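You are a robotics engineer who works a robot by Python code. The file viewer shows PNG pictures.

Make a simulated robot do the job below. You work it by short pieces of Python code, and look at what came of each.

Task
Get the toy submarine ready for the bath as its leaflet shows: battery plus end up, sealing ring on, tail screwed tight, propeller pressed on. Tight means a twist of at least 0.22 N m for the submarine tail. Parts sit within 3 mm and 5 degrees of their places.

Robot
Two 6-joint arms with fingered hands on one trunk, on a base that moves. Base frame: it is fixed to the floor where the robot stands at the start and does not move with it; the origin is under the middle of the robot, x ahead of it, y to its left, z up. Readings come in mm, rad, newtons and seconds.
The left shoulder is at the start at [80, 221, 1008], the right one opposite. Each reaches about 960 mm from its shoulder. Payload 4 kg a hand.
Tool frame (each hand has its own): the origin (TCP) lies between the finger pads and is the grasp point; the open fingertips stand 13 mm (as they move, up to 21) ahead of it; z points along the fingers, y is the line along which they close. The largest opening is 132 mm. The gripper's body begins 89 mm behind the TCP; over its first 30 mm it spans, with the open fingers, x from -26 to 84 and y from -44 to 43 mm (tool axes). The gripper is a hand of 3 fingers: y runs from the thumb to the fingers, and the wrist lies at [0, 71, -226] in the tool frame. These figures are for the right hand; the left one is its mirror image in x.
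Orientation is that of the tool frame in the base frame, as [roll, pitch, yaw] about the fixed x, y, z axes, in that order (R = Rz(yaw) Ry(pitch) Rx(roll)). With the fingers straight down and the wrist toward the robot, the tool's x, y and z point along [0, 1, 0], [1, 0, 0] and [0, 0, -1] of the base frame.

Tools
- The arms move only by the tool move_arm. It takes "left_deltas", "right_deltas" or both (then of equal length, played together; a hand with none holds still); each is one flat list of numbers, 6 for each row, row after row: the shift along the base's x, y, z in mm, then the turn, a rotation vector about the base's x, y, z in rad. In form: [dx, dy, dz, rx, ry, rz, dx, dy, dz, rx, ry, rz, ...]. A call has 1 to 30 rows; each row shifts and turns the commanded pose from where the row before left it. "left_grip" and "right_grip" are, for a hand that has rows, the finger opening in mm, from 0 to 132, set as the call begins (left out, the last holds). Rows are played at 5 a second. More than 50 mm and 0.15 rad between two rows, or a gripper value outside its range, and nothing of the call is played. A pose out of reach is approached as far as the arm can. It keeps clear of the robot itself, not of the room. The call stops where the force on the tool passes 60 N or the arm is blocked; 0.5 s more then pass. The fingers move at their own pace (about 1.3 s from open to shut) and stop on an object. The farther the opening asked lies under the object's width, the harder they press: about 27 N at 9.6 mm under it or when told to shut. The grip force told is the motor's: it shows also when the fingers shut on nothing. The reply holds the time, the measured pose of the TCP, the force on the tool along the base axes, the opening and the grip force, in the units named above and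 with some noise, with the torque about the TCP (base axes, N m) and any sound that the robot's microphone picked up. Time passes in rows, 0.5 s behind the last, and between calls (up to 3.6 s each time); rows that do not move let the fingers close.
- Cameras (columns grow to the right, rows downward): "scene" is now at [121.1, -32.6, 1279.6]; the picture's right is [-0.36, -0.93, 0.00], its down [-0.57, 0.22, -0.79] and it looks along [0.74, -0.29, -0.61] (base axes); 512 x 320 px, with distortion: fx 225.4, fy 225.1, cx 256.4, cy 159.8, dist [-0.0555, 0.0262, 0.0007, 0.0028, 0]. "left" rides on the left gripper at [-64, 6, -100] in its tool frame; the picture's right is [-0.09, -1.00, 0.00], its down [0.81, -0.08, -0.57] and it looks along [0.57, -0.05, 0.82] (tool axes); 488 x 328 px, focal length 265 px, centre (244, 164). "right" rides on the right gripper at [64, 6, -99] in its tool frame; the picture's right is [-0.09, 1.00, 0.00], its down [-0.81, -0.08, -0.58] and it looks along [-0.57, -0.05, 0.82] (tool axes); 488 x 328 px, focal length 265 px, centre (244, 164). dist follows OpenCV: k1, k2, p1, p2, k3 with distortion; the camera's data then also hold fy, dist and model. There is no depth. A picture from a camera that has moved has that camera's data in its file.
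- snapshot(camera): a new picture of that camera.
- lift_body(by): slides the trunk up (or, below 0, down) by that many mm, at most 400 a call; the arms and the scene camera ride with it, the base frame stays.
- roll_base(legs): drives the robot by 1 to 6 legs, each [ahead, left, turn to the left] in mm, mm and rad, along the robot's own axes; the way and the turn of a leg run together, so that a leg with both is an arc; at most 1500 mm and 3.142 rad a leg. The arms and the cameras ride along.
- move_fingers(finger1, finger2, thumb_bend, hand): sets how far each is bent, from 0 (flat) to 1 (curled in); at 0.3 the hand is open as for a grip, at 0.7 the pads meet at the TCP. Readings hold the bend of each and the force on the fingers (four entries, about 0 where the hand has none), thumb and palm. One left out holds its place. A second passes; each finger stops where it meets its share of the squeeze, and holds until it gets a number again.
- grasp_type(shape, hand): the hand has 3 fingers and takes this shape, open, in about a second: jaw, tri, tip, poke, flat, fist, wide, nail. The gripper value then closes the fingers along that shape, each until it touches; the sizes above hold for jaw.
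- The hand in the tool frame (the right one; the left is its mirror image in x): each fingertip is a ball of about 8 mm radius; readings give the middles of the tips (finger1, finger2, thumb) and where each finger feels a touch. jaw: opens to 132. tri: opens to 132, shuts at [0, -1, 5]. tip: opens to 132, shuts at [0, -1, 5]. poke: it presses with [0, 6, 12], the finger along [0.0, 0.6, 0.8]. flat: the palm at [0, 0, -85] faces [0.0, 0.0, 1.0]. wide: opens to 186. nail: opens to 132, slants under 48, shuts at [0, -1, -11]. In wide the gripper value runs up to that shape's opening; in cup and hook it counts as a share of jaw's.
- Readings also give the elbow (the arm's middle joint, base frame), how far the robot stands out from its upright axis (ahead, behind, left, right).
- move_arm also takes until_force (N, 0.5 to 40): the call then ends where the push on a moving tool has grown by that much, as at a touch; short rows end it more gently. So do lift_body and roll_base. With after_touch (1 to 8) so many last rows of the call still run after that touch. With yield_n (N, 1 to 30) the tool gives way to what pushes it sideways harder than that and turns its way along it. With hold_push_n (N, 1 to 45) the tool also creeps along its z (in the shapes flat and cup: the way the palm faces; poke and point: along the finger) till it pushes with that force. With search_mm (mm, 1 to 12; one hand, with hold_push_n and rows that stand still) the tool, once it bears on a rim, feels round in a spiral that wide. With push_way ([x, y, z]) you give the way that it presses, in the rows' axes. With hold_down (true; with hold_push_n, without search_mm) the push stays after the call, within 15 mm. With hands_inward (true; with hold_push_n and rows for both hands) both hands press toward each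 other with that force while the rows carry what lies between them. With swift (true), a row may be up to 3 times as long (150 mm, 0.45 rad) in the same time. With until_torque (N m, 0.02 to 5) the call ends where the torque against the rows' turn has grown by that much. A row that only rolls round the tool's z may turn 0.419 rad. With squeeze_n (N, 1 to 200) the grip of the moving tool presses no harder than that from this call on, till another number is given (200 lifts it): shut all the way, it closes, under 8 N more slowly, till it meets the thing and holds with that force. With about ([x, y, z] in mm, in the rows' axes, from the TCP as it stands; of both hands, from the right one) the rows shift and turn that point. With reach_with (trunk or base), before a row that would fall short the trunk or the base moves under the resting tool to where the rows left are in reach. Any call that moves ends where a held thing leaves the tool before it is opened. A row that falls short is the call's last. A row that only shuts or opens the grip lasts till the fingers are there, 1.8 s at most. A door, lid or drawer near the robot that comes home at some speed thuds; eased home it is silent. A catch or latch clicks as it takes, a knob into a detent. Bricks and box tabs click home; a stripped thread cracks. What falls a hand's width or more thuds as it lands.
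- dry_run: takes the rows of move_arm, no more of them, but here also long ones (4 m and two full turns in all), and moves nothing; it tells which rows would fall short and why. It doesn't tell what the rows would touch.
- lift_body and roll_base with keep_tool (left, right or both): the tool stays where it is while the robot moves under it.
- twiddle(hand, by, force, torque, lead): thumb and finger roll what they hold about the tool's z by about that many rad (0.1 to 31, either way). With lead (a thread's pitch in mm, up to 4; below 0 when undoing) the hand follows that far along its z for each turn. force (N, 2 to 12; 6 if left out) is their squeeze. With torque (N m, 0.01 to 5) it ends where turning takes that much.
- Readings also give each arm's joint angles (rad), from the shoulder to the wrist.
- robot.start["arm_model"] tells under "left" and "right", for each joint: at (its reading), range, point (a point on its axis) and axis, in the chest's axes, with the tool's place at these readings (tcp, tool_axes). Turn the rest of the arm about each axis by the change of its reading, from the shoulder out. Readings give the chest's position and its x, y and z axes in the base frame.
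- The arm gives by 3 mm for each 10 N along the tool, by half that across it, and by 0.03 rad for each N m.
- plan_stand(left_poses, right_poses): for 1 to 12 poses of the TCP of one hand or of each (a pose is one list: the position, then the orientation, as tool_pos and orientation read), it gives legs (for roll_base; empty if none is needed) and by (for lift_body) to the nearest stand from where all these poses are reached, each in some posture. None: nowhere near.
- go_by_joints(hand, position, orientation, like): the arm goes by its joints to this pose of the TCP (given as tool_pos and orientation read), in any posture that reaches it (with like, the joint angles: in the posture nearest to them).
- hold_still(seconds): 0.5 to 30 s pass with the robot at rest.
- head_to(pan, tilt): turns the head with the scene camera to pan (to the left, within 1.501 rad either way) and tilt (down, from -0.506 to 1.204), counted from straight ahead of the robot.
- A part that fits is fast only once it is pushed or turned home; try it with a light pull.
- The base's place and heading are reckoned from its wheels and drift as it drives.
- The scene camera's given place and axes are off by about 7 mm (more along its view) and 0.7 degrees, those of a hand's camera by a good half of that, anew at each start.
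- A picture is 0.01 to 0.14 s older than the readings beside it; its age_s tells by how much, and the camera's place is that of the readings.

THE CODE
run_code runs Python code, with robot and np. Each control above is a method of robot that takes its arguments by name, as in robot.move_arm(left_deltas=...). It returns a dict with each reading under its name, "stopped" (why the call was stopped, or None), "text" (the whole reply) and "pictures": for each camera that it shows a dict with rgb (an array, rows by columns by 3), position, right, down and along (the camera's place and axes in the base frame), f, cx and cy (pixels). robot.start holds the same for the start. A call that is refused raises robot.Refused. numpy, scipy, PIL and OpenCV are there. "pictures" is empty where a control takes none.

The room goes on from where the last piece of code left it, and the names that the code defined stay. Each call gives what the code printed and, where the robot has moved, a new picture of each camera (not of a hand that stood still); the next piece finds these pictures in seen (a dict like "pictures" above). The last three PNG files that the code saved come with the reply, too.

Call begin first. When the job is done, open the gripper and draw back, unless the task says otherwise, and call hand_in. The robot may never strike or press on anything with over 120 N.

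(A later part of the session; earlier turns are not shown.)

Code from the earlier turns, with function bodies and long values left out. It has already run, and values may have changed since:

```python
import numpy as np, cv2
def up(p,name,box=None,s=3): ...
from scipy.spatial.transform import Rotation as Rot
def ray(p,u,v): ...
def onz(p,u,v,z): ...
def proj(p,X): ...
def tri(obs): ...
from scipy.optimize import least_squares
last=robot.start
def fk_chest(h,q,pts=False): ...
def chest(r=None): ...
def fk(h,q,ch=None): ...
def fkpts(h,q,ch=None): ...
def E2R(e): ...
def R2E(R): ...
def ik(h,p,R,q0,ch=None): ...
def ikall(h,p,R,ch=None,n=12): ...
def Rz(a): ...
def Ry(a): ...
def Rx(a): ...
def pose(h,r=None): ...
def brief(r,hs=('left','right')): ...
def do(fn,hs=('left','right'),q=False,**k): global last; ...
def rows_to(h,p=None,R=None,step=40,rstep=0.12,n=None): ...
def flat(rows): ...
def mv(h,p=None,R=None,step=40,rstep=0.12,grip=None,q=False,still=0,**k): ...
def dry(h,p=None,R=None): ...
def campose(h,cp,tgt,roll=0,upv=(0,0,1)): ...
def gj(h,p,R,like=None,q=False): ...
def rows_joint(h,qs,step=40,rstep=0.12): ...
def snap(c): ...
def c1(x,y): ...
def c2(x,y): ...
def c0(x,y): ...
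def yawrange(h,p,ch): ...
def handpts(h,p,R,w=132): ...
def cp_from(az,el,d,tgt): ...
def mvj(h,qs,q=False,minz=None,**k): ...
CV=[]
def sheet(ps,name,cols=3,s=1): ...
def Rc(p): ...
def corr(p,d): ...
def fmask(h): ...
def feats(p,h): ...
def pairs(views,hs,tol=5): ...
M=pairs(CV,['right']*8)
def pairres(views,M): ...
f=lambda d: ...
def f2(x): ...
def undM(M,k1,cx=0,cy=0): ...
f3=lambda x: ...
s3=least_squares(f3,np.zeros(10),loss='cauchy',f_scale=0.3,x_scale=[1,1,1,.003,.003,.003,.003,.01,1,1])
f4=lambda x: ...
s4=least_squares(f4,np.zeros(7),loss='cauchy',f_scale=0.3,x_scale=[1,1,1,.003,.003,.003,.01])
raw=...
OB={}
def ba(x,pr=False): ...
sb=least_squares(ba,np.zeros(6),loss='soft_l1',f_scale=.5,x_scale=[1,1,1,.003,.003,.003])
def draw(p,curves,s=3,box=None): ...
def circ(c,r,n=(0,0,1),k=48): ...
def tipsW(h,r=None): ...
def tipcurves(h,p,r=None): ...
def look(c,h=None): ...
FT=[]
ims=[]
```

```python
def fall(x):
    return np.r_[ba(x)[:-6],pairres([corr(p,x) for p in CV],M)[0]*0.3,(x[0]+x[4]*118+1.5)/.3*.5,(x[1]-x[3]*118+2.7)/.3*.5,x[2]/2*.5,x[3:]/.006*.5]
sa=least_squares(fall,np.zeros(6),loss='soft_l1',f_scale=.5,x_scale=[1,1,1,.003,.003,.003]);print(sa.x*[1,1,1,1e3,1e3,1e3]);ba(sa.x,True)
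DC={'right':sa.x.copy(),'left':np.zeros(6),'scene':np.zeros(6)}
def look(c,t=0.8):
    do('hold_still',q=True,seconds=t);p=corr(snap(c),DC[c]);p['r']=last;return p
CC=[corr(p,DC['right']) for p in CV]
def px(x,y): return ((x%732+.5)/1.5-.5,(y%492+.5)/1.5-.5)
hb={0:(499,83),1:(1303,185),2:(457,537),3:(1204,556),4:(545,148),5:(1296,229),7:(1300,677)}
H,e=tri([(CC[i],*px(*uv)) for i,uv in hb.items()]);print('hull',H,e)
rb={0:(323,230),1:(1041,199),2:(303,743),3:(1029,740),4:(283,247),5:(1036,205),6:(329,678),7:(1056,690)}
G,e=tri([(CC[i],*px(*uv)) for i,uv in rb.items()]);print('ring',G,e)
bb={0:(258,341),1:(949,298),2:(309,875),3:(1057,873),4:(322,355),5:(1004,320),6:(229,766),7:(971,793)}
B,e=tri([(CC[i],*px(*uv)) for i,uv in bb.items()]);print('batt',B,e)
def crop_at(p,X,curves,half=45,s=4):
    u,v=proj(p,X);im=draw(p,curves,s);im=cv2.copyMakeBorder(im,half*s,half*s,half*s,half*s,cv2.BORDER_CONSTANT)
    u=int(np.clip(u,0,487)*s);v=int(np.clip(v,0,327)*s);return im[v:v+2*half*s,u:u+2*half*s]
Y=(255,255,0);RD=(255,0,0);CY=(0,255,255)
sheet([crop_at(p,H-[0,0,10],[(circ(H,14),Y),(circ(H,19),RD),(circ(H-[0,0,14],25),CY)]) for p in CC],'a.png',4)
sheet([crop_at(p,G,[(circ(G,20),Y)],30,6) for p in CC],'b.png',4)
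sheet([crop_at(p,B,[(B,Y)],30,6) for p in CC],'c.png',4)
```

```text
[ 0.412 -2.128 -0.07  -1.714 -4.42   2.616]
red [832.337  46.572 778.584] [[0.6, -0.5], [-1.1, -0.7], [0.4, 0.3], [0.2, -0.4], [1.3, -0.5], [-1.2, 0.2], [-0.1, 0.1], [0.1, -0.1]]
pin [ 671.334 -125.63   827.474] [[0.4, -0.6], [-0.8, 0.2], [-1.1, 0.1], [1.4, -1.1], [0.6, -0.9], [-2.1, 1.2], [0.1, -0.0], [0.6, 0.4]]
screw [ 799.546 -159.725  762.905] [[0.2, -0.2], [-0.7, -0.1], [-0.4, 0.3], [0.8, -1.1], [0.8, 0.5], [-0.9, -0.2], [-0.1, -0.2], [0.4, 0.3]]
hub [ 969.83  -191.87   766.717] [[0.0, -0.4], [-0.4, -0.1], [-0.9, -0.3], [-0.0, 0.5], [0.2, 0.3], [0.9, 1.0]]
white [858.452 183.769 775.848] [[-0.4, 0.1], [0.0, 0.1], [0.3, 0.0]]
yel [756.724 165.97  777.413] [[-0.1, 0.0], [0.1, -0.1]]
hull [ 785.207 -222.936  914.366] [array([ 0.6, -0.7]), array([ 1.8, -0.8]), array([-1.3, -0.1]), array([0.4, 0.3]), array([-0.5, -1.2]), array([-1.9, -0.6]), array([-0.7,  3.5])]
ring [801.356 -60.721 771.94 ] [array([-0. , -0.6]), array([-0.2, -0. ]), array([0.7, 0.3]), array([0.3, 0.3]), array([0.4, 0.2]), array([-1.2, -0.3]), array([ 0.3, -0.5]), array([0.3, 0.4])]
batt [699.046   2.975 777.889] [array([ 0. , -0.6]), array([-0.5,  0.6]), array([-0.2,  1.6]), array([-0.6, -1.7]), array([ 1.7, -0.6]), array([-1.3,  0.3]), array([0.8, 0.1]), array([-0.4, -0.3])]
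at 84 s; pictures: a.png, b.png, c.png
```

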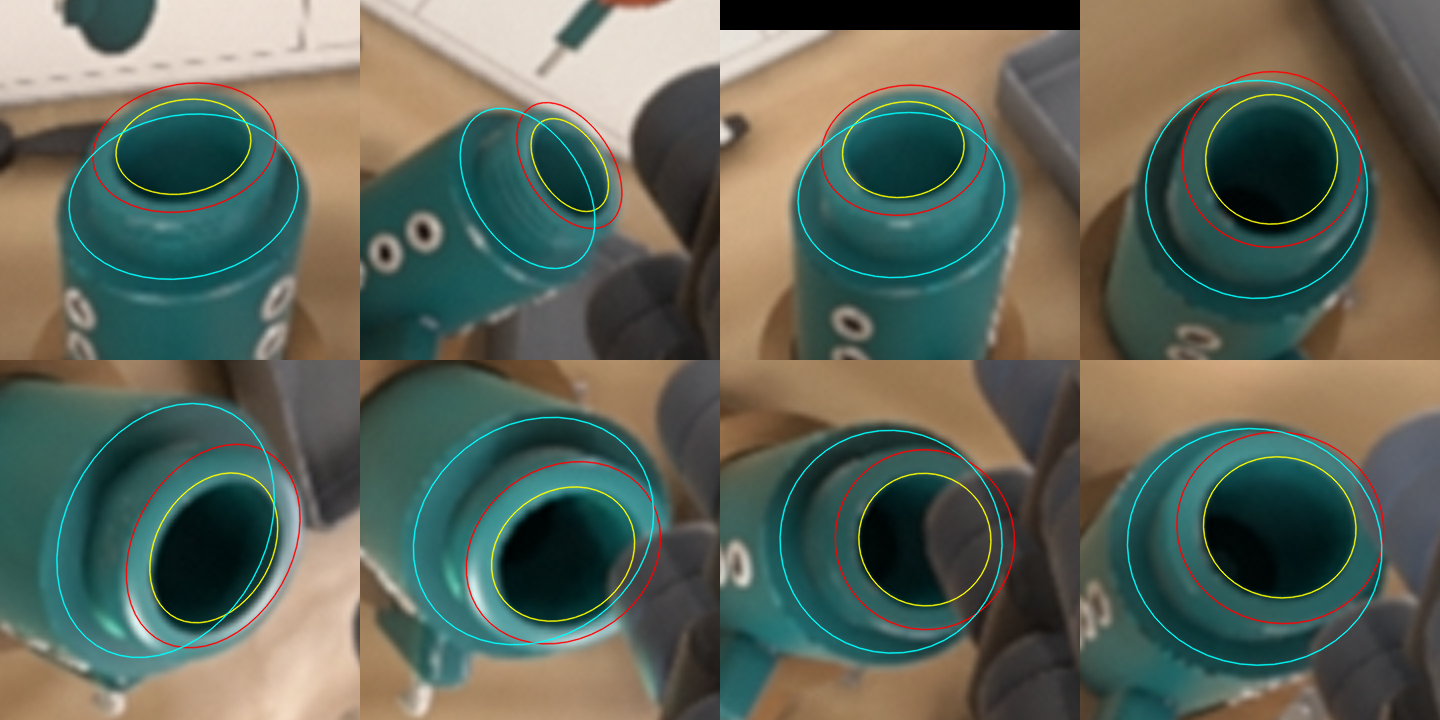

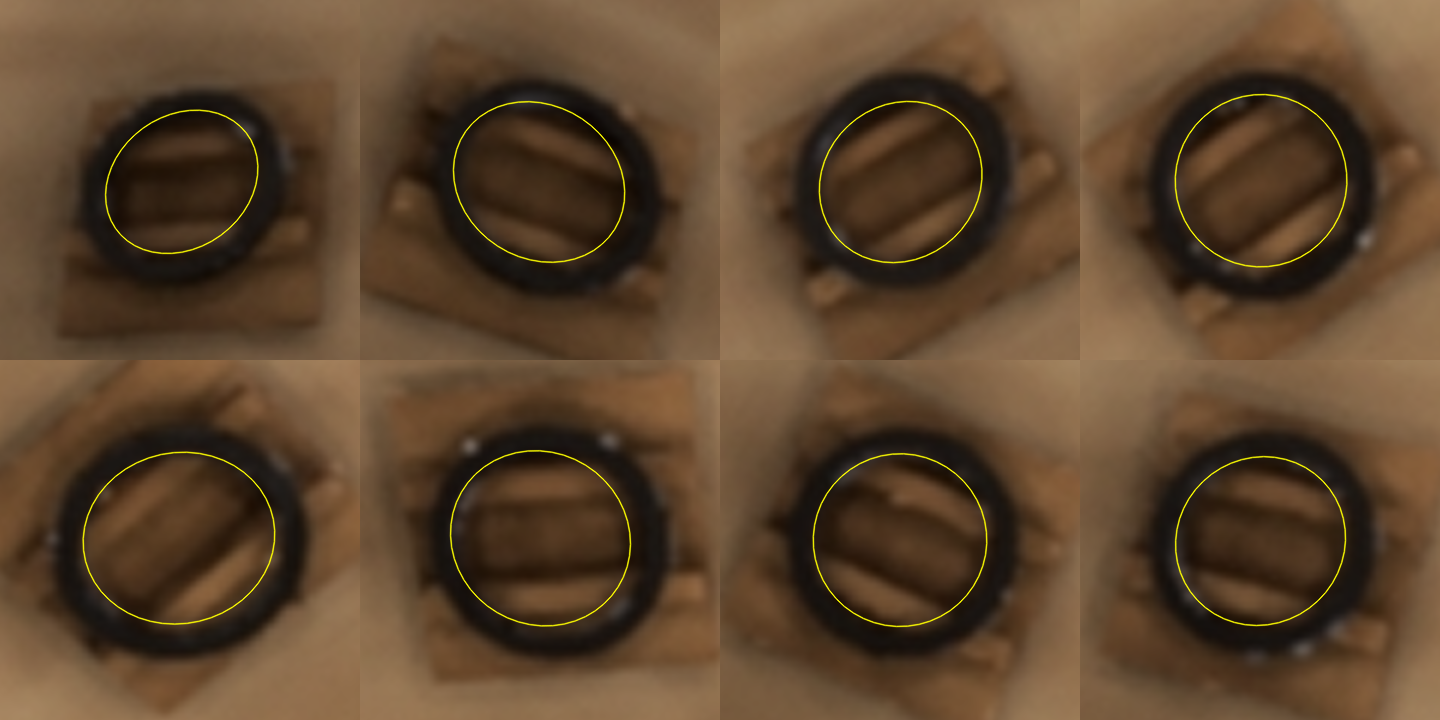

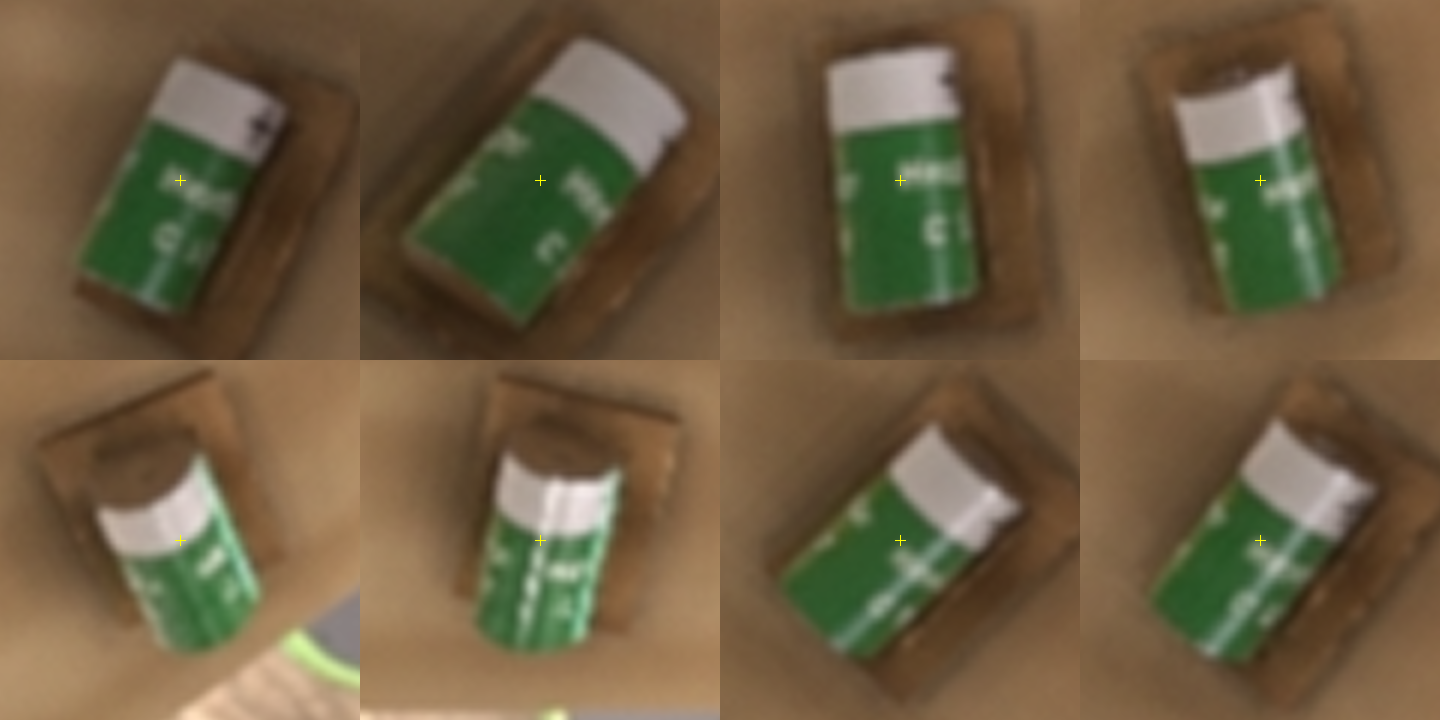

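```python
from scipy.optimize import minimize
def battmask(p,c,half=40,s=4):
    u,v=proj(p,c);u0,v0=int(u)-half,int(v)-half
    im=cv2.copyMakeBorder(p['rgb'],99,99,99,99,cv2.BORDER_CONSTANT)[v0+99:v0+99+2*half,u0+99:u0+99+2*half]
    im=cv2.resize(im,None,fx=s,fy=s,interpolation=cv2.INTER_CUBIC).astype(float)
    r,g,b=im.transpose(2,0,1)
    m=((g>r*0.95)&(g>b))|((b>r*0.82)&(r>95))
    n,l=cv2.connectedComponents(m.astype(np.uint8));k=l[half*s,half*s]
    from scipy.ndimage import binary_fill_holes
    return binary_fill_holes(l==k),(u0,v0,s)
def cylmask(p,c,u,L,r,fr,shape):
    u0,v0,s=fr;u=u/np.linalg.norm(u);w=p['position']-c;w=w-u*(w@u);d=np.linalg.norm(w);w/=d;v=np.cross(u,w)
    a=np.arccos(r/d);t=np.linspace(-a,a,20)[:,None];arc=r*(np.cos(t)*w+np.sin(t)*v)
    P=np.r_[c+u*L/2+arc,(c-u*L/2+arc)[::-1]];uv=(proj(p,P)-[u0,v0])*s-.5
    m=np.zeros(shape,np.uint8);cv2.fillPoly(m,[np.round(uv*16).astype(np.int32)],255,cv2.LINE_AA,4);return m/255.
BM=[battmask(p,B) for p in CC]
def cost(x):
    u=np.array([np.cos(x[3]/30),np.sin(x[3]/30),x[6]/30])
    return sum(np.abs(cylmask(p,x[:3],u,x[4],x[5],fr,m.shape)-m).sum() for p,(m,fr) in zip(CC,BM))
x0=np.r_[B,-0.55*30,48,13,0]
s=minimize(cost,x0,method='Nelder-Mead',options=dict(initial_simplex=np.r_[[x0],x0+2*np.eye(7)],maxfev=900));print(s.x,np.degrees(s.x[3]/30),s.fun)
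x=s.x;u=np.array([np.cos(x[3]/30),np.sin(x[3]/30),0]);Bc=x[:3].copy();Bu=u
sheet([crop_at(p,B,[(circ(Bc+u*x[4]/2,13.1,u),Y),(circ(Bc-u*x[4]/2,13.1,u),CY)],30,6) for p in CC],'c.png',4)
```

```text
[698.991   2.085 778.472 -15.111  47.912  13.121  -0.131] -28.859700517782375 8483.929411764706
at 84 s; pictures: c.png
```

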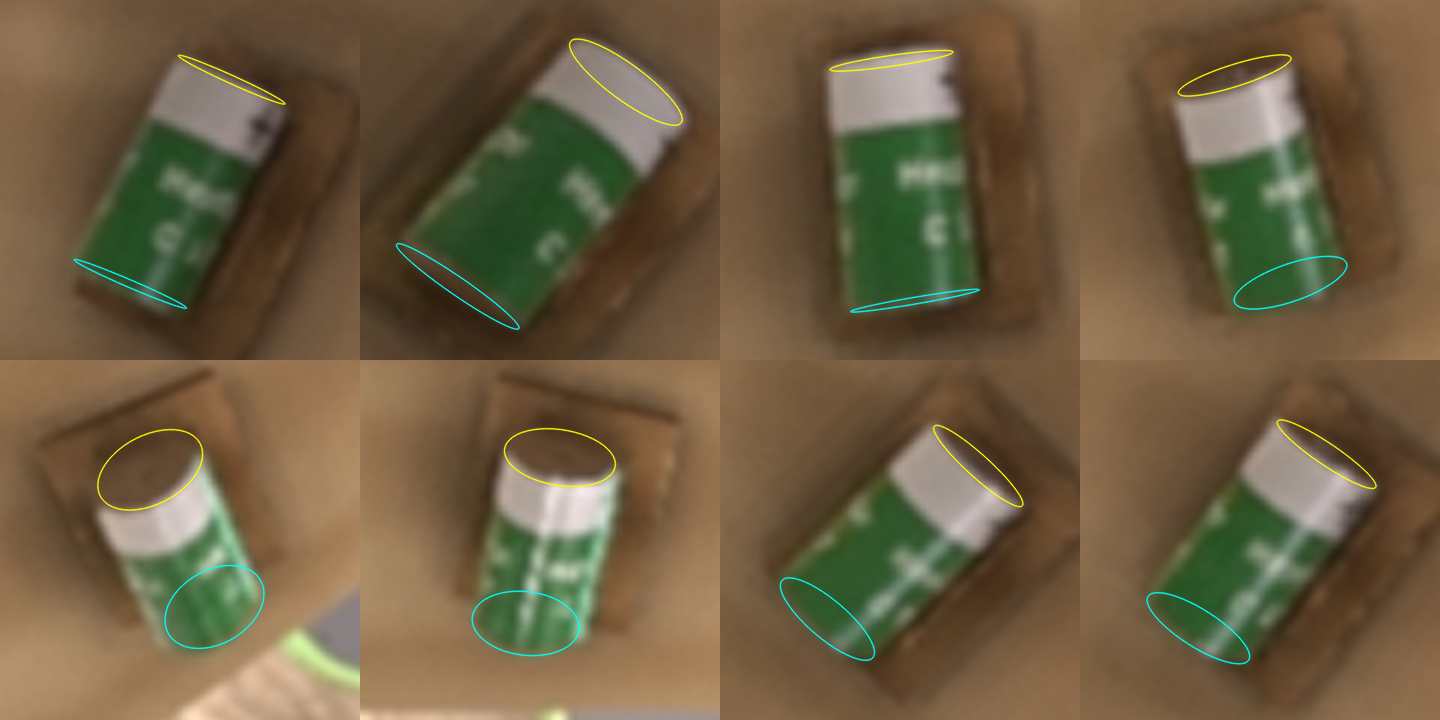

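```python
def frame(x=None,y=None,z=None):
    z=np.array(z,float);z/=np.linalg.norm(z)
    if x is not None:
        x=np.array(x,float);x=x-z*(x@z);x/=np.linalg.norm(x);y=np.cross(z,x)
    else:
        y=np.array(y,float);y=y-z*(y@z);y/=np.linalg.norm(y);x=np.cross(y,z)
    return np.stack([x,y,z],1)
def goto(h,p,R=None,tol=0.4,it=3,q=True,**k):
    r=mv(h,p,R,q=q,**k)
    for i in range(it):
        if r['stopped']: break
        r=do('hold_still',(h,),True,seconds=0.5)
        p0,R0=pose(h)
        if np.linalg.norm(p0-p)<tol and (R is None or Rot.from_matrix(R@R0.T).magnitude()<0.004): break
        r=mv(h,p,R,q=True)
    return r
do('grasp_type',q=True,shape='jaw',hand='right')
Rb=frame(x=Bu,z=[0,0,-1]);Pb=Bc+Bu*7.5+[0,0,5]
print(ik('right',Pb,Rb,last['right_joint angles']),ik('right',Pb+[0,0,200],Rb,last['right_joint angles']))
r=mv('right',Pb+[0,0,200],Rb,grip=52)
r=goto('right',Pb+[0,0,45],Rb);brief(last,('right',))
p=look('right');BV=[p]
up(draw(p,[(circ(Bc+Bu*24,13.1,Bu),Y),(circ(Bc-Bu*24,13.1,Bu),CY)]),'a.png',None,1)
```

```text
(array([-0.574,  0.142,  0.   ,  1.384,  0.528, -1.038,  2.245]), np.float64(9.878075633628857e-13)) (array([-0.573,  0.212,  0.   ,  1.886,  0.449, -1.547,  2.521]), np.float64(4.3520824849935575e-13))
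t 87.0 stopped: None
  right p [705.7, 0.5, 983.5] o [3.137, 0.0, -0.509] F [0.1, 0.1, 0.5] T [0.0, 0.0, 0.02] w 52.1 g 0.1 q [-0.581, 0.209, 0.0, 1.899, 0.438, -1.552, 2.534]
t 91.7 stopped: None
  right p [707.2, -2.6, 829.0] o [-3.139, -0.003, -0.5] F [-0.4, 1.2, -0.7] T [-0.05, 0.01, 0.02] w 52.1 g 0.1 q [-0.571, 0.124, 0.0, 1.539, 0.496, -1.157, 2.313]
at 92 s; pictures: scene, right, a.png
```

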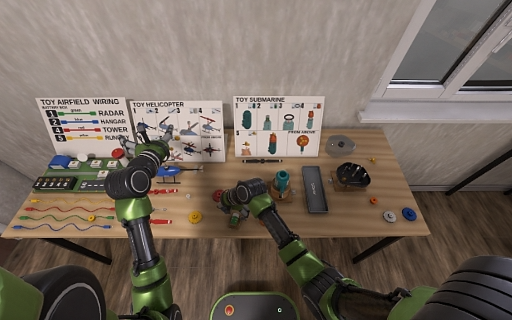

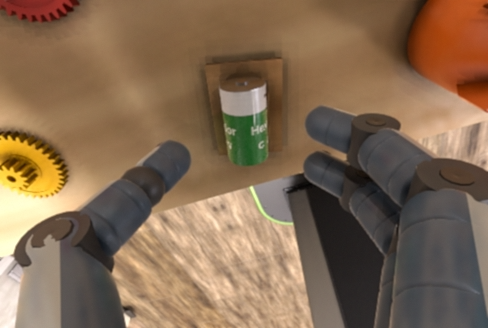

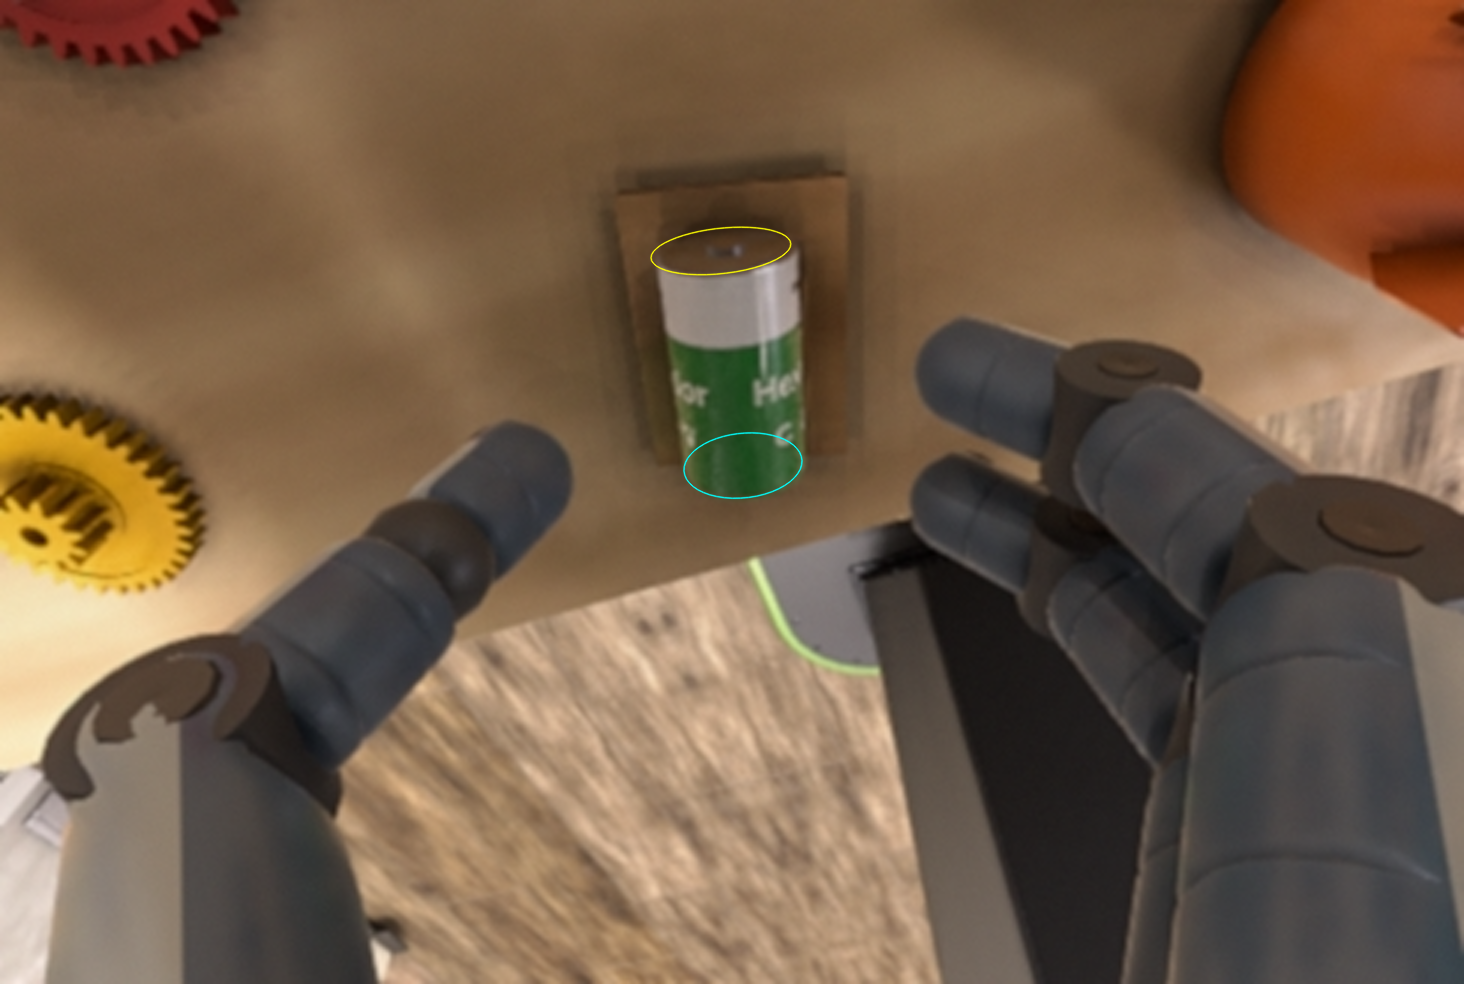

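```python
def st(d,h='right',hold=0.6,**k):
    d=list(d)+[0]*(6-len(d))
    r=do('move_arm',(h,),True,**{h+'_deltas':[float(x) for x in d]},**k);a=r[h+'_tool_pos']
    if hold: r=do('hold_still',(h,),True,seconds=hold)
    print(np.round(d,3),a,r[h+'_tool_pos'],r[h+'_orientation'],r[h+'_wrist_force']);return r
print(Pb+[0,0,45])
st([0,0,0]);st([-1,0,0]);st([-1,0,0]);st([0,1,0]);st([0,0,0]);st([0,0,-3]);st([0,0,-3]);st([1,0,0]);st([-1,0,0])
```

```text
[705.56   -1.535 828.472]
[0 0 0 0 0 0] [707.1, -2.6, 829.0] [707.1, -2.6, 829.1] [-3.139, 0.0, -0.501] [0.3, 0.4, -0.9]
[-1  0  0  0  0  0] [704.9, -3.1, 827.1] [704.9, -3.1, 827.1] [-3.14, -0.002, -0.5] [-0.4, 0.1, 0.5]
[-1  0  0  0  0  0] [704.1, -1.4, 828.1] [704.0, -1.4, 828.1] [-3.14, -0.002, -0.5] [-0.1, -0.4, 0.2]
[0 1 0 0 0 0] [703.9, -1.3, 828.1] [703.4, -1.3, 828.6] [-3.14, -0.002, -0.499] [0.2, 0.2, 0.0]
[0 0 0 0 0 0] [703.4, -1.3, 828.6] [703.4, -1.3, 828.5] [-3.14, -0.002, -0.499] [-0.1, -1.0, -0.1]
[ 0  0 -3  0  0  0] [705.6, -0.6, 825.3] [705.5, -0.6, 825.2] [-3.14, 0.0, -0.498] [0.6, -0.1, 0.1]
[ 0  0 -3  0  0  0] [704.0, -1.1, 822.4] [704.1, -1.1, 822.4] [-3.14, 0.0, -0.498] [0.0, 0.2, -0.5]
[1 0 0 0 0 0] [704.1, -1.1, 822.4] [704.1, -1.1, 822.4] [-3.14, 0.0, -0.498] [0.0, 0.0, 0.4]
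[-1  0  0  0  0  0] [704.1, -1.1, 822.4] [703.9, -1.5, 822.8] [-3.14, 0.0, -0.498] [0.0, -0.1, 1.1]
at 102 s; pictures: scene, right
```

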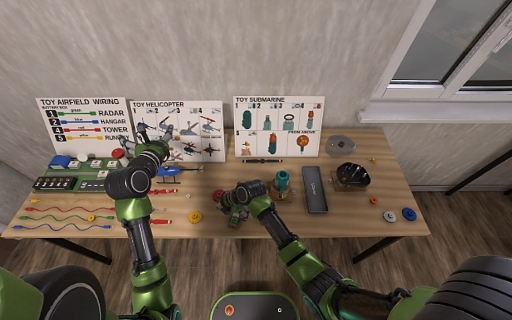

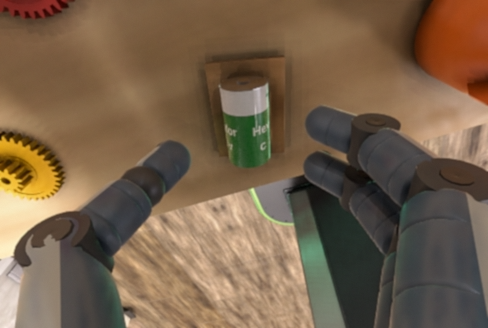

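```python
Pb2=Pb+Rb[:,1]*0.7
r=mv('right',Pb2,Rb,step=8,until_force=5,grip=44,still=1)
p=look('right');BV.append(p);brief(last,('right',));print(Pb2,last['right_fingertips'])
up(draw(p,[(circ(Bc+Bu*24,13.1,Bu),Y),(circ(Bc-Bu*24,13.1,Bu),CY)]+tipcurves('right',p)),'a.png',None,1)
```

```text
t 103.6 stopped: None
  right p [703.8, -1.2, 783.2] o [-3.14, 0.002, -0.508] F [-0.1, 0.1, -0.2] T [-0.01, 0.0, 0.02] w 44.0 g 0.1 q [-0.574, 0.133, 0.0, 1.396, 0.524, -1.037, 2.251]
t 104.4 stopped: None
  right p [703.6, -1.1, 783.2] o [-3.14, 0.0, -0.508] F [0.2, -0.2, -0.3] T [-0.04, -0.02, 0.0] w 44.0 g 0.0 q [-0.574, 0.133, 0.0, 1.398, 0.524, -1.037, 2.251]
[705.222  -2.148 783.472] [[13.5, 29.3, 5.6], [-11.9, 29.6, 5.2], [0.3, -31.5, 3.9]]
at 104 s; pictures: scene, right, a.png
```

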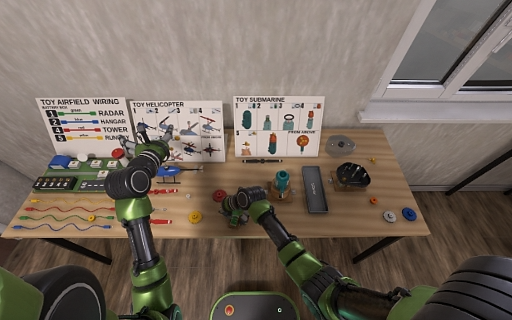

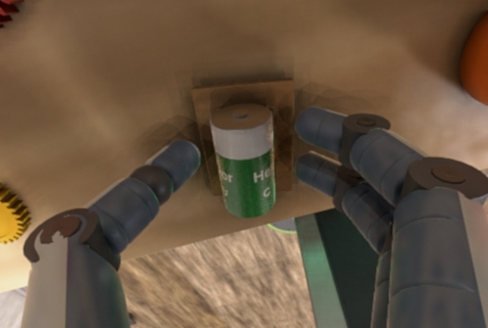

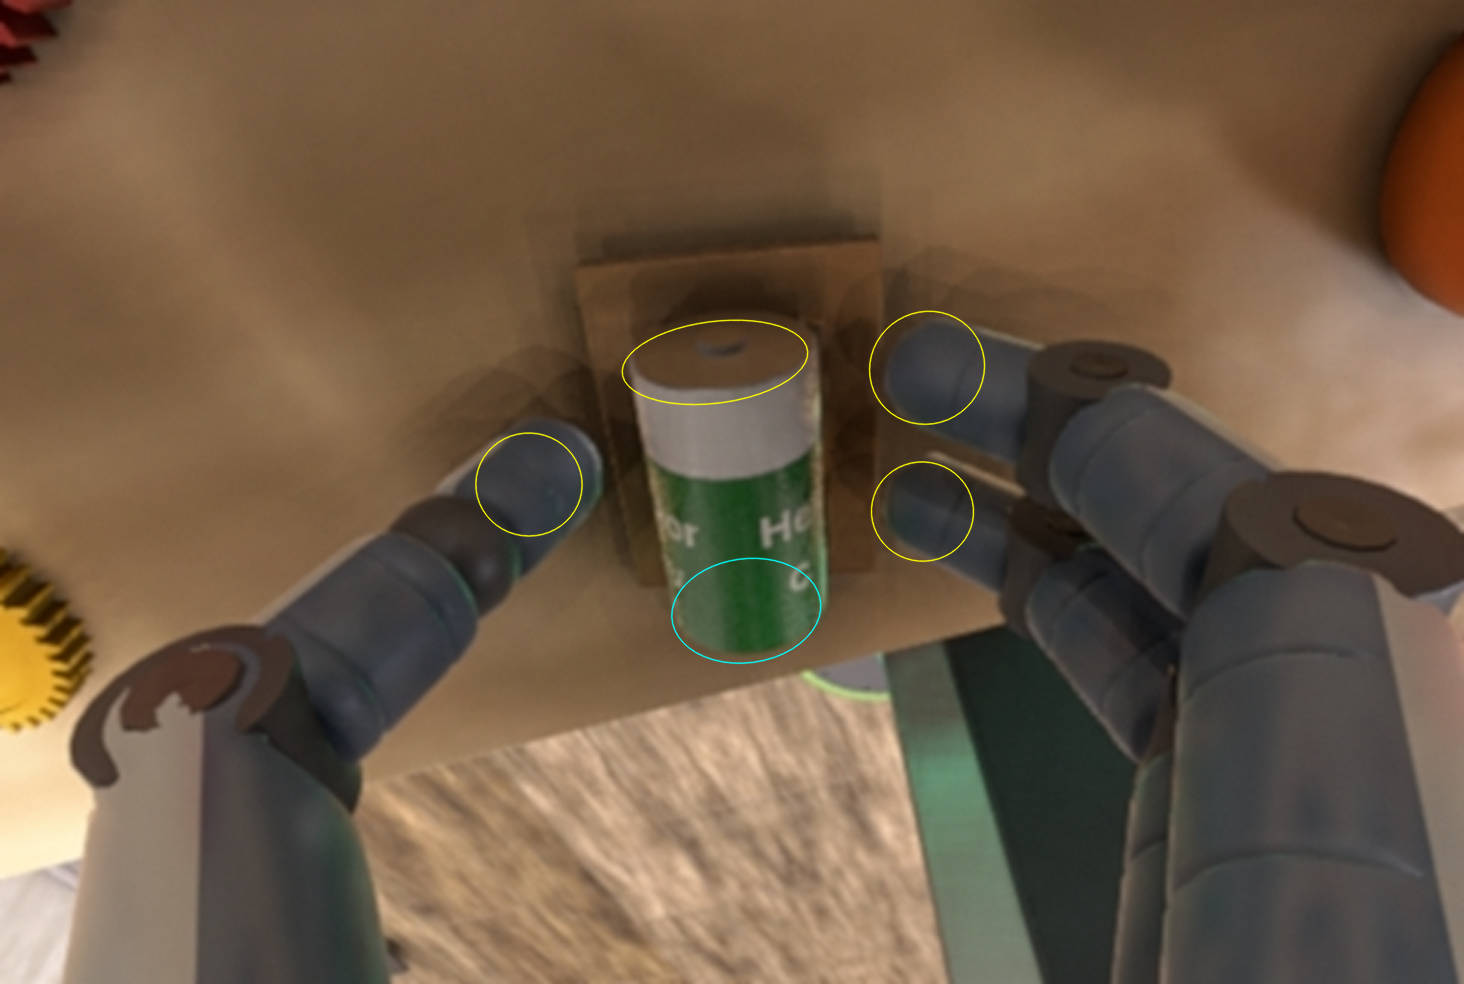

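```python
st(Rb[:,0]*2.5-Rb[:,1]*1.0)
r=do('move_arm',('right',),right_deltas=[0]*6*3,right_grip=0,squeeze_n=12)
p=look('right');brief(last,('right',));print(last['right_fingertips'],last['right_finger forces'])
up(p,'a.png',(120,60,380,260),5)
```

```text
[ 2.672 -0.331  0.     0.     0.     0.   ] [707.2, -1.7, 782.4] [707.4, -1.6, 782.6] [-3.14, 0.0, -0.508] [0.3, 0.4, -0.7]
t 107.5 stopped: None
  right p [707.3, -1.7, 782.4] o [-3.14, 0.0, -0.508] F [0.3, -0.1, 0.4] T [-0.03, 0.02, 0.01] w 22.0 g 11.8 q [-0.572, 0.141, 0.0, 1.388, 0.525, -1.037, 2.248]
t 108.3 stopped: None
  right p [707.3, -1.6, 782.4] o [-3.14, 0.0, -0.508] F [0.0, 0.6, -0.1] T [0.01, -0.01, 0.01] w 22.1 g 11.5 q [-0.572, 0.141, 0.0, 1.388, 0.525, -1.037, 2.248]
[[12.2, 20.0, 4.7], [-11.7, 20.0, 5.3], [0.1, -18.1, 4.4]] [5.7, 5.7, 0.0, 0.0, 11.2, 0.0]
at 108 s; pictures: scene, right, a.png
```

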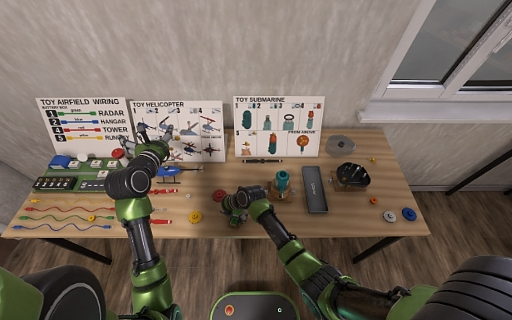

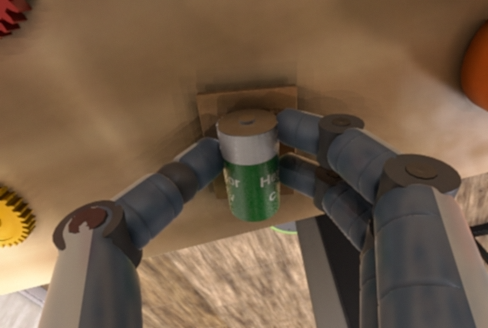

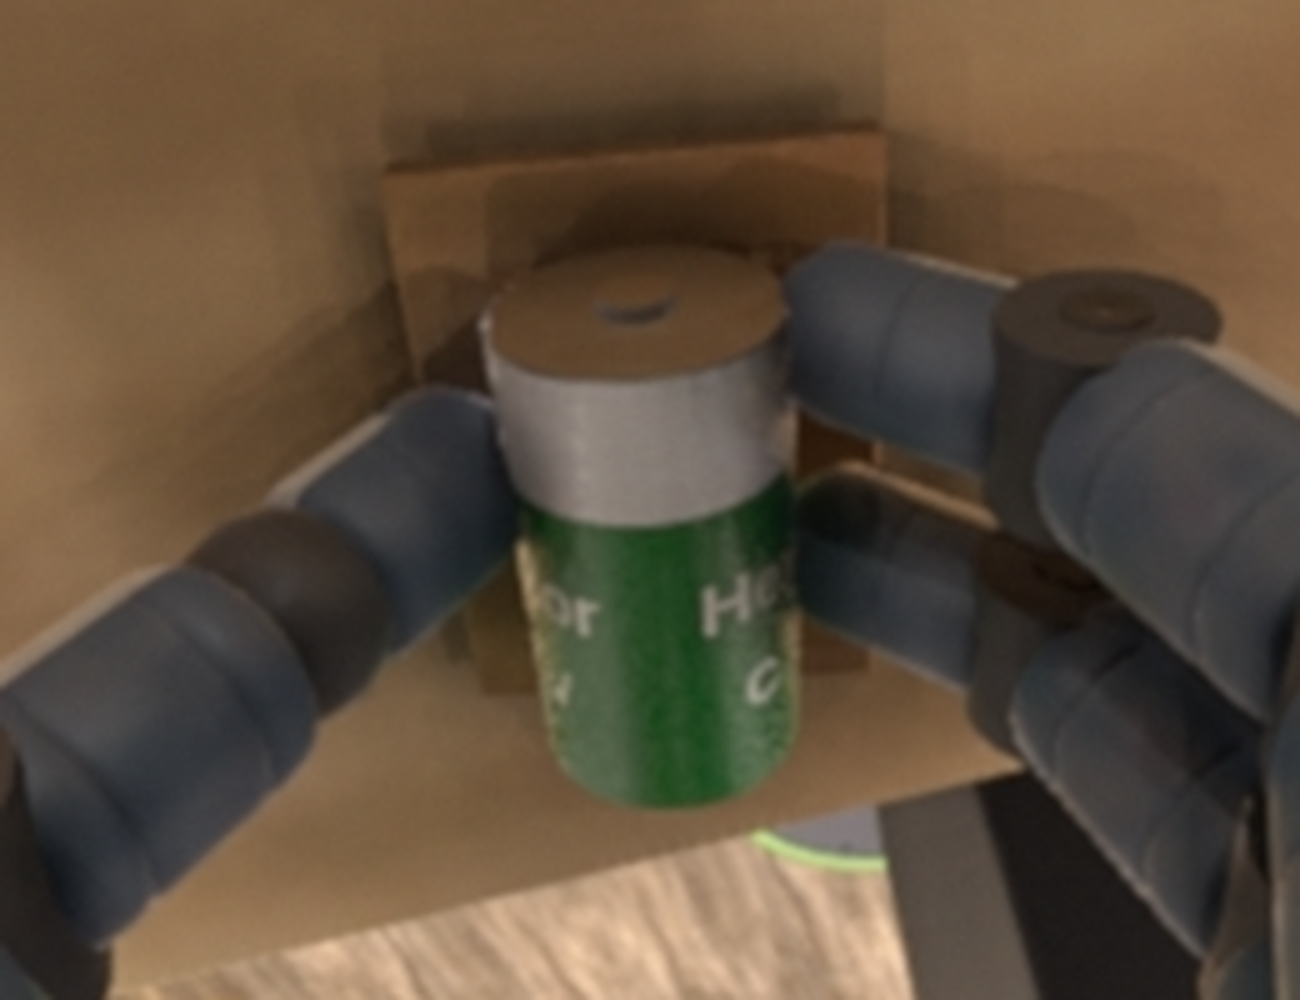

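```python
G0=p
r=do('move_arm',('right',),right_deltas=[0,0,5,0,0,0]*4)
p=look('right');brief(last,('right',));print(last['right_fingertips'],last['right_finger forces'])
up(p,'a.png',(120,60,380,260),5)
```

```text
t 109.5 stopped: None
  right p [707.9, -0.2, 802.5] o [-3.14, 0.0, -0.508] F [-0.3, -0.6, 0.1] T [-0.02, 0.02, 0.02] w 22.0 g 12.5 q [-0.574, 0.134, 0.0, 1.454, 0.508, -1.086, 2.283]
t 110.3 stopped: None
  right p [707.8, -0.2, 802.5] o [-3.14, 0.0, -0.508] F [-0.1, 0.2, -0.5] T [0.01, -0.02, -0.01] w 22.0 g 12.0 q [-0.574, 0.134, 0.0, 1.454, 0.508, -1.087, 2.283]
[[12.2, 20.0, 4.7], [-11.7, 20.0, 5.3], [0.1, -18.1, 4.4]] [5.7, 5.7, 0.0, 0.0, 11.3, 0.0]
at 110 s; pictures: scene, right, a.png
```

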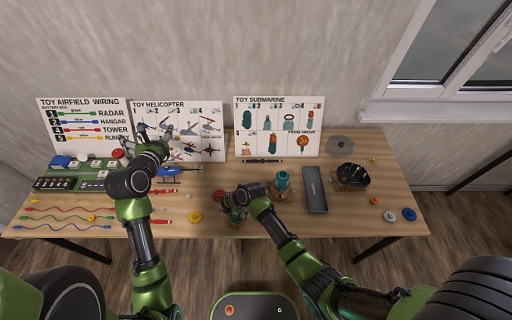

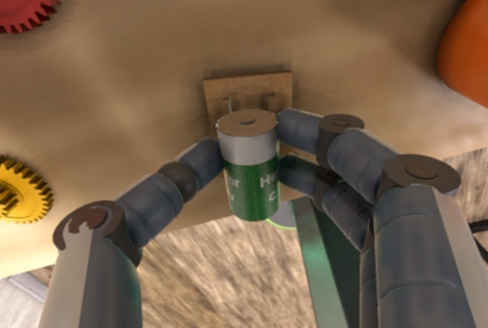

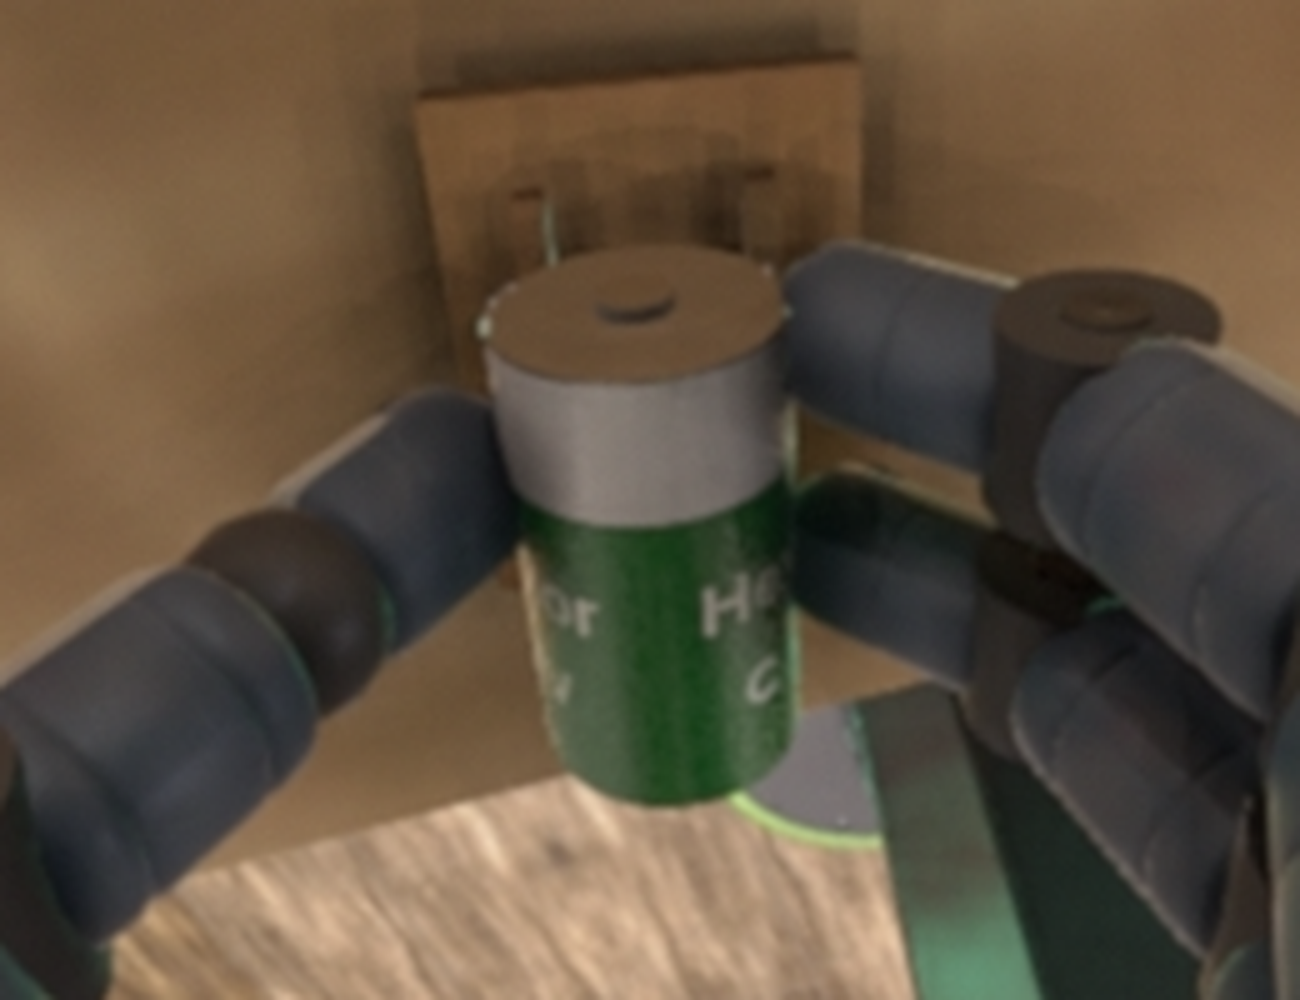

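```python
r=mv('right',[715,-30,1000],step=25)
H=np.array([785.3,-222.9,913.3])
for hd in (-30,-14,0,15,30):
    a=np.radians(hd);R=frame(x=[0,0,1],z=[np.cos(a),np.sin(a),0])
    q,e=ik('right',H+[0,0,35],R,[0,-0.2,0,1.5,1,-0.8,0.5]);print(hd,q,round(e,1),fkpts('right',q)[[3,5]].round().tolist())
for az in (90,110,130):
  for el in (15,30):
    cp=cp_from(np.radians(az),np.radians(el),230,H)
    for roll in (0,180):
        p,R=campose('left',cp,H,np.radians(roll));print(az,el,roll,p,[np.round(q,2).tolist() for q in ikall('left',p,R,n=8)])
```

```text
t 112.4 stopped: None
  right p [715.6, -34.2, 1001.8] o [-3.141, 0.0, -0.51] F [-0.1, 0.3, -0.3] T [0.0, -0.04, -0.02] w 22.4 g 12.3 q [-0.497, 0.229, 0.0, 1.927, 0.485, -1.621, 2.491]
-30 [-0.35  -0.197  0.     1.57   2.796 -0.209 -1.231] 0.0 [[228.0, -205.0, 1052.0], [555.0, -171.0, 948.0]]
-14 [-0.123 -0.209  0.     1.58   1.865 -0.606 -0.353] 0.0 [[224.0, -197.0, 1053.0], [549.0, -237.0, 948.0]]
0 [ 0.056 -0.151  0.     1.528  1.693 -1.012 -0.228] 0.0 [[246.0, -196.0, 1051.0], [560.0, -294.0, 948.0]]
15 [ 0.186 -0.033  0.     1.408  1.606 -1.395 -0.197] 0.0 [[288.0, -212.0, 1052.0], [586.0, -350.0, 948.0]]
30 [ 0.25   0.127  0.     1.22   1.538 -1.714 -0.224] 0.0 [[339.0, -242.0, 1061.0], [625.0, -397.0, 948.0]]
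90 15 0 [ 810.596 -119.349  948.458] []
90 15 180 [ 812.514 -116.428  936.149] [[-0.17, 0.18, 0.0, 1.61, -2.6, 0.95, 0.22], [-0.17, 0.18, 0.0, 1.61, 0.54, -0.95, -2.92]]
90 30 0 [ 807.508 -131.7    974.849] []
90 30 180 [ 810.171 -125.798  963.813] [[-0.3, 0.25, 0.0, 1.7, 0.19, -1.14, -2.78]]
110 15 0 [ 773.654 -116.942  948.458] [[-0.02, 0.6, 0.0, 0.21, 1.49, -1.96, -1.03], [-0.02, 0.6, 0.0, 0.21, -1.65, 1.96, 2.11]]
110 15 180 [ 774.457 -113.542  936.149] [[-0.31, -0.01, 0.0, 1.84, 0.04, -0.85, -2.32]]
110 30 0 [ 774.977 -129.605  974.849] [[-0.02, 0.29, 0.0, 1.04, 1.5, -1.88, -0.38], [-0.02, 0.29, 0.0, 1.04, -1.64, 1.88, 2.76]]
110 30 180 [ 775.461 -123.148  963.813] [[-0.42, 0.13, 0.0, 1.86, -0.19, -1.18, -2.3]]
130 15 0 [ 738.117 -127.315  948.458] [[-0.13, 0.08, 0.0, 1.05, 1.81, -1.56, -0.75], [-0.13, 0.08, 0.0, 1.05, -1.33, 1.56, 2.39]]
130 15 180 [ 737.709 -123.845  936.149] [[-0.56, -0.09, 0.0, 1.93, -0.55, -1.0, -1.62], [-0.56, -0.09, 0.0, 1.93, 2.59, 1.0, 1.52]]
130 30 0 [ 743.69  -138.762  974.849] [[-0.13, -0.02, 0.0, 1.44, 1.6, -1.44, -0.29], [-0.13, -0.02, 0.0, 1.44, -1.54, 1.44, 2.85]]
130 30 180 [ 741.937 -132.529  963.813] [[-0.6, 0.09, 0.0, 1.91, -0.56, -1.36, -1.84], [-0.6, 0.09, 0.0, 1.91, 2.59, 1.37, 1.3]]
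at 112 s; pictures: scene, right
```

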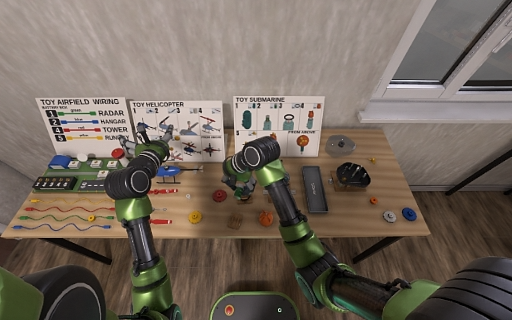

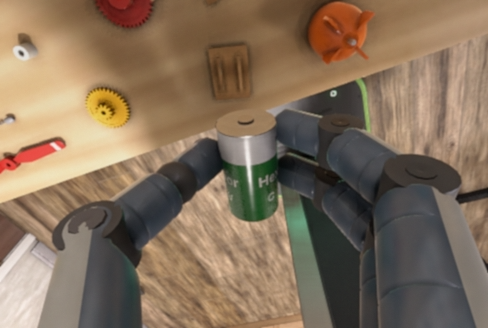

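```python
Ri=frame(x=[0,0,1],z=[1,0,0])
Pi=H+[-4,0,33+45]
qi,e=ik('right',Pi+[-20,0,20],Ri,[0.05,-0.15,0,1.5,1.69,-1,-.2]);print(qi,e)
qa=np.array(last['right_joint angles'])
for t in np.linspace(0,1,7):
    p_,R_=fk('right',qa+(qi-qa)*t);print(p_,R_[:,0],handpts('right',p_,R_,30)[:,2].min())
r=mvj('right',[qi],minz=940)
r=mv('right',Pi,Ri,step=15)
p=look('right')
up(draw(p,[(circ(H,14),Y),(circ(H,20),RD)]),'a.png',None,1)
```

```text
[ 0.081 -0.247  0.     1.8    1.58  -1.025 -0.018] 3.9862343174409495e-11
[ 714.323  -33.284 1003.469] [ 0.873 -0.488  0.004] 990.3268881416565
[735.251 -53.541 976.952] [ 0.949 -0.261  0.176] 958.4041862446031
[755.128 -69.465 963.428] [ 0.908 -0.113  0.403] 940.569055488115
[771.637 -89.349 964.229] [ 0.764 -0.059  0.642] 939.758582902385
[ 781.279 -120.552  976.642] [ 0.537 -0.067  0.841] 953.9003751716834
[ 779.305 -166.088  994.658] [ 0.262 -0.069  0.963] 971.0024188353087
[ 761.3 -222.9 1011.3] [ 0. -0.  1.] 971.2992552035424
Traceback (most recent call last):
  File "code37", line 8, in <module>
    r=mvj('right',[qi],minz=940)
  File "code22", line 8, in mvj
    assert z>minz,('low',z)
           ^^^^^^
AssertionError: ('low', np.float64(932.8889143128331))
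at 112 s; pictures: none, as the robot has not moved
```

```python
rows=rows_to('right',Pi+[-20,0,25],Ri,step=20,rstep=0.08);print(len(rows))
t=robot.dry_run(right_deltas=flat(rows))['text'];print(t)
if t.startswith('every'):
    r=mv('right',Pi+[-20,0,25],Ri,step=20,rstep=0.08)
    r=mv('right',Pi,Ri,step=10)
    p=look('right');brief(last,('right',))
    up(draw(p,[(circ(H,14),Y),(circ(H,20),RD)]),'a.png',None,1)
```

```text
21
every row is in reach
right fingertips at the last pose, as now bent (base frame): [[767.0, -240.0, 1028.0], [767.0, -240.0, 1004.0], [766.0, -202.0, 1016.0]]
t 117.1 stopped: None
  right p [762.1, -221.9, 1016.8] o [0.247, -1.569, 2.896] F [0.3, -0.9, -0.1] T [-0.01, 0.01, 0.0] w 22.5 g 12.3 q [0.077, -0.25, 0.0, 1.819, 1.574, -1.023, -0.005]
t 118.3 stopped: None
  right p [781.8, -220.8, 989.8] o [-1.425, -1.57, -1.715] F [0.4, -0.3, -1.1] T [0.05, -0.02, 0.02] w 22.5 g 12.0 q [0.058, -0.192, 0.0, 1.693, 1.616, -1.004, -0.084]
t 119.1 stopped: None
  right p [781.6, -220.9, 989.7] o [1.208, -1.57, 1.935] F [0.0, 0.5, -0.9] T [0.02, 0.02, 0.01] w 22.5 g 12.0 q [0.058, -0.192, 0.0, 1.693, 1.616, -1.005, -0.084]
at 119 s; pictures: scene, right, a.png
```

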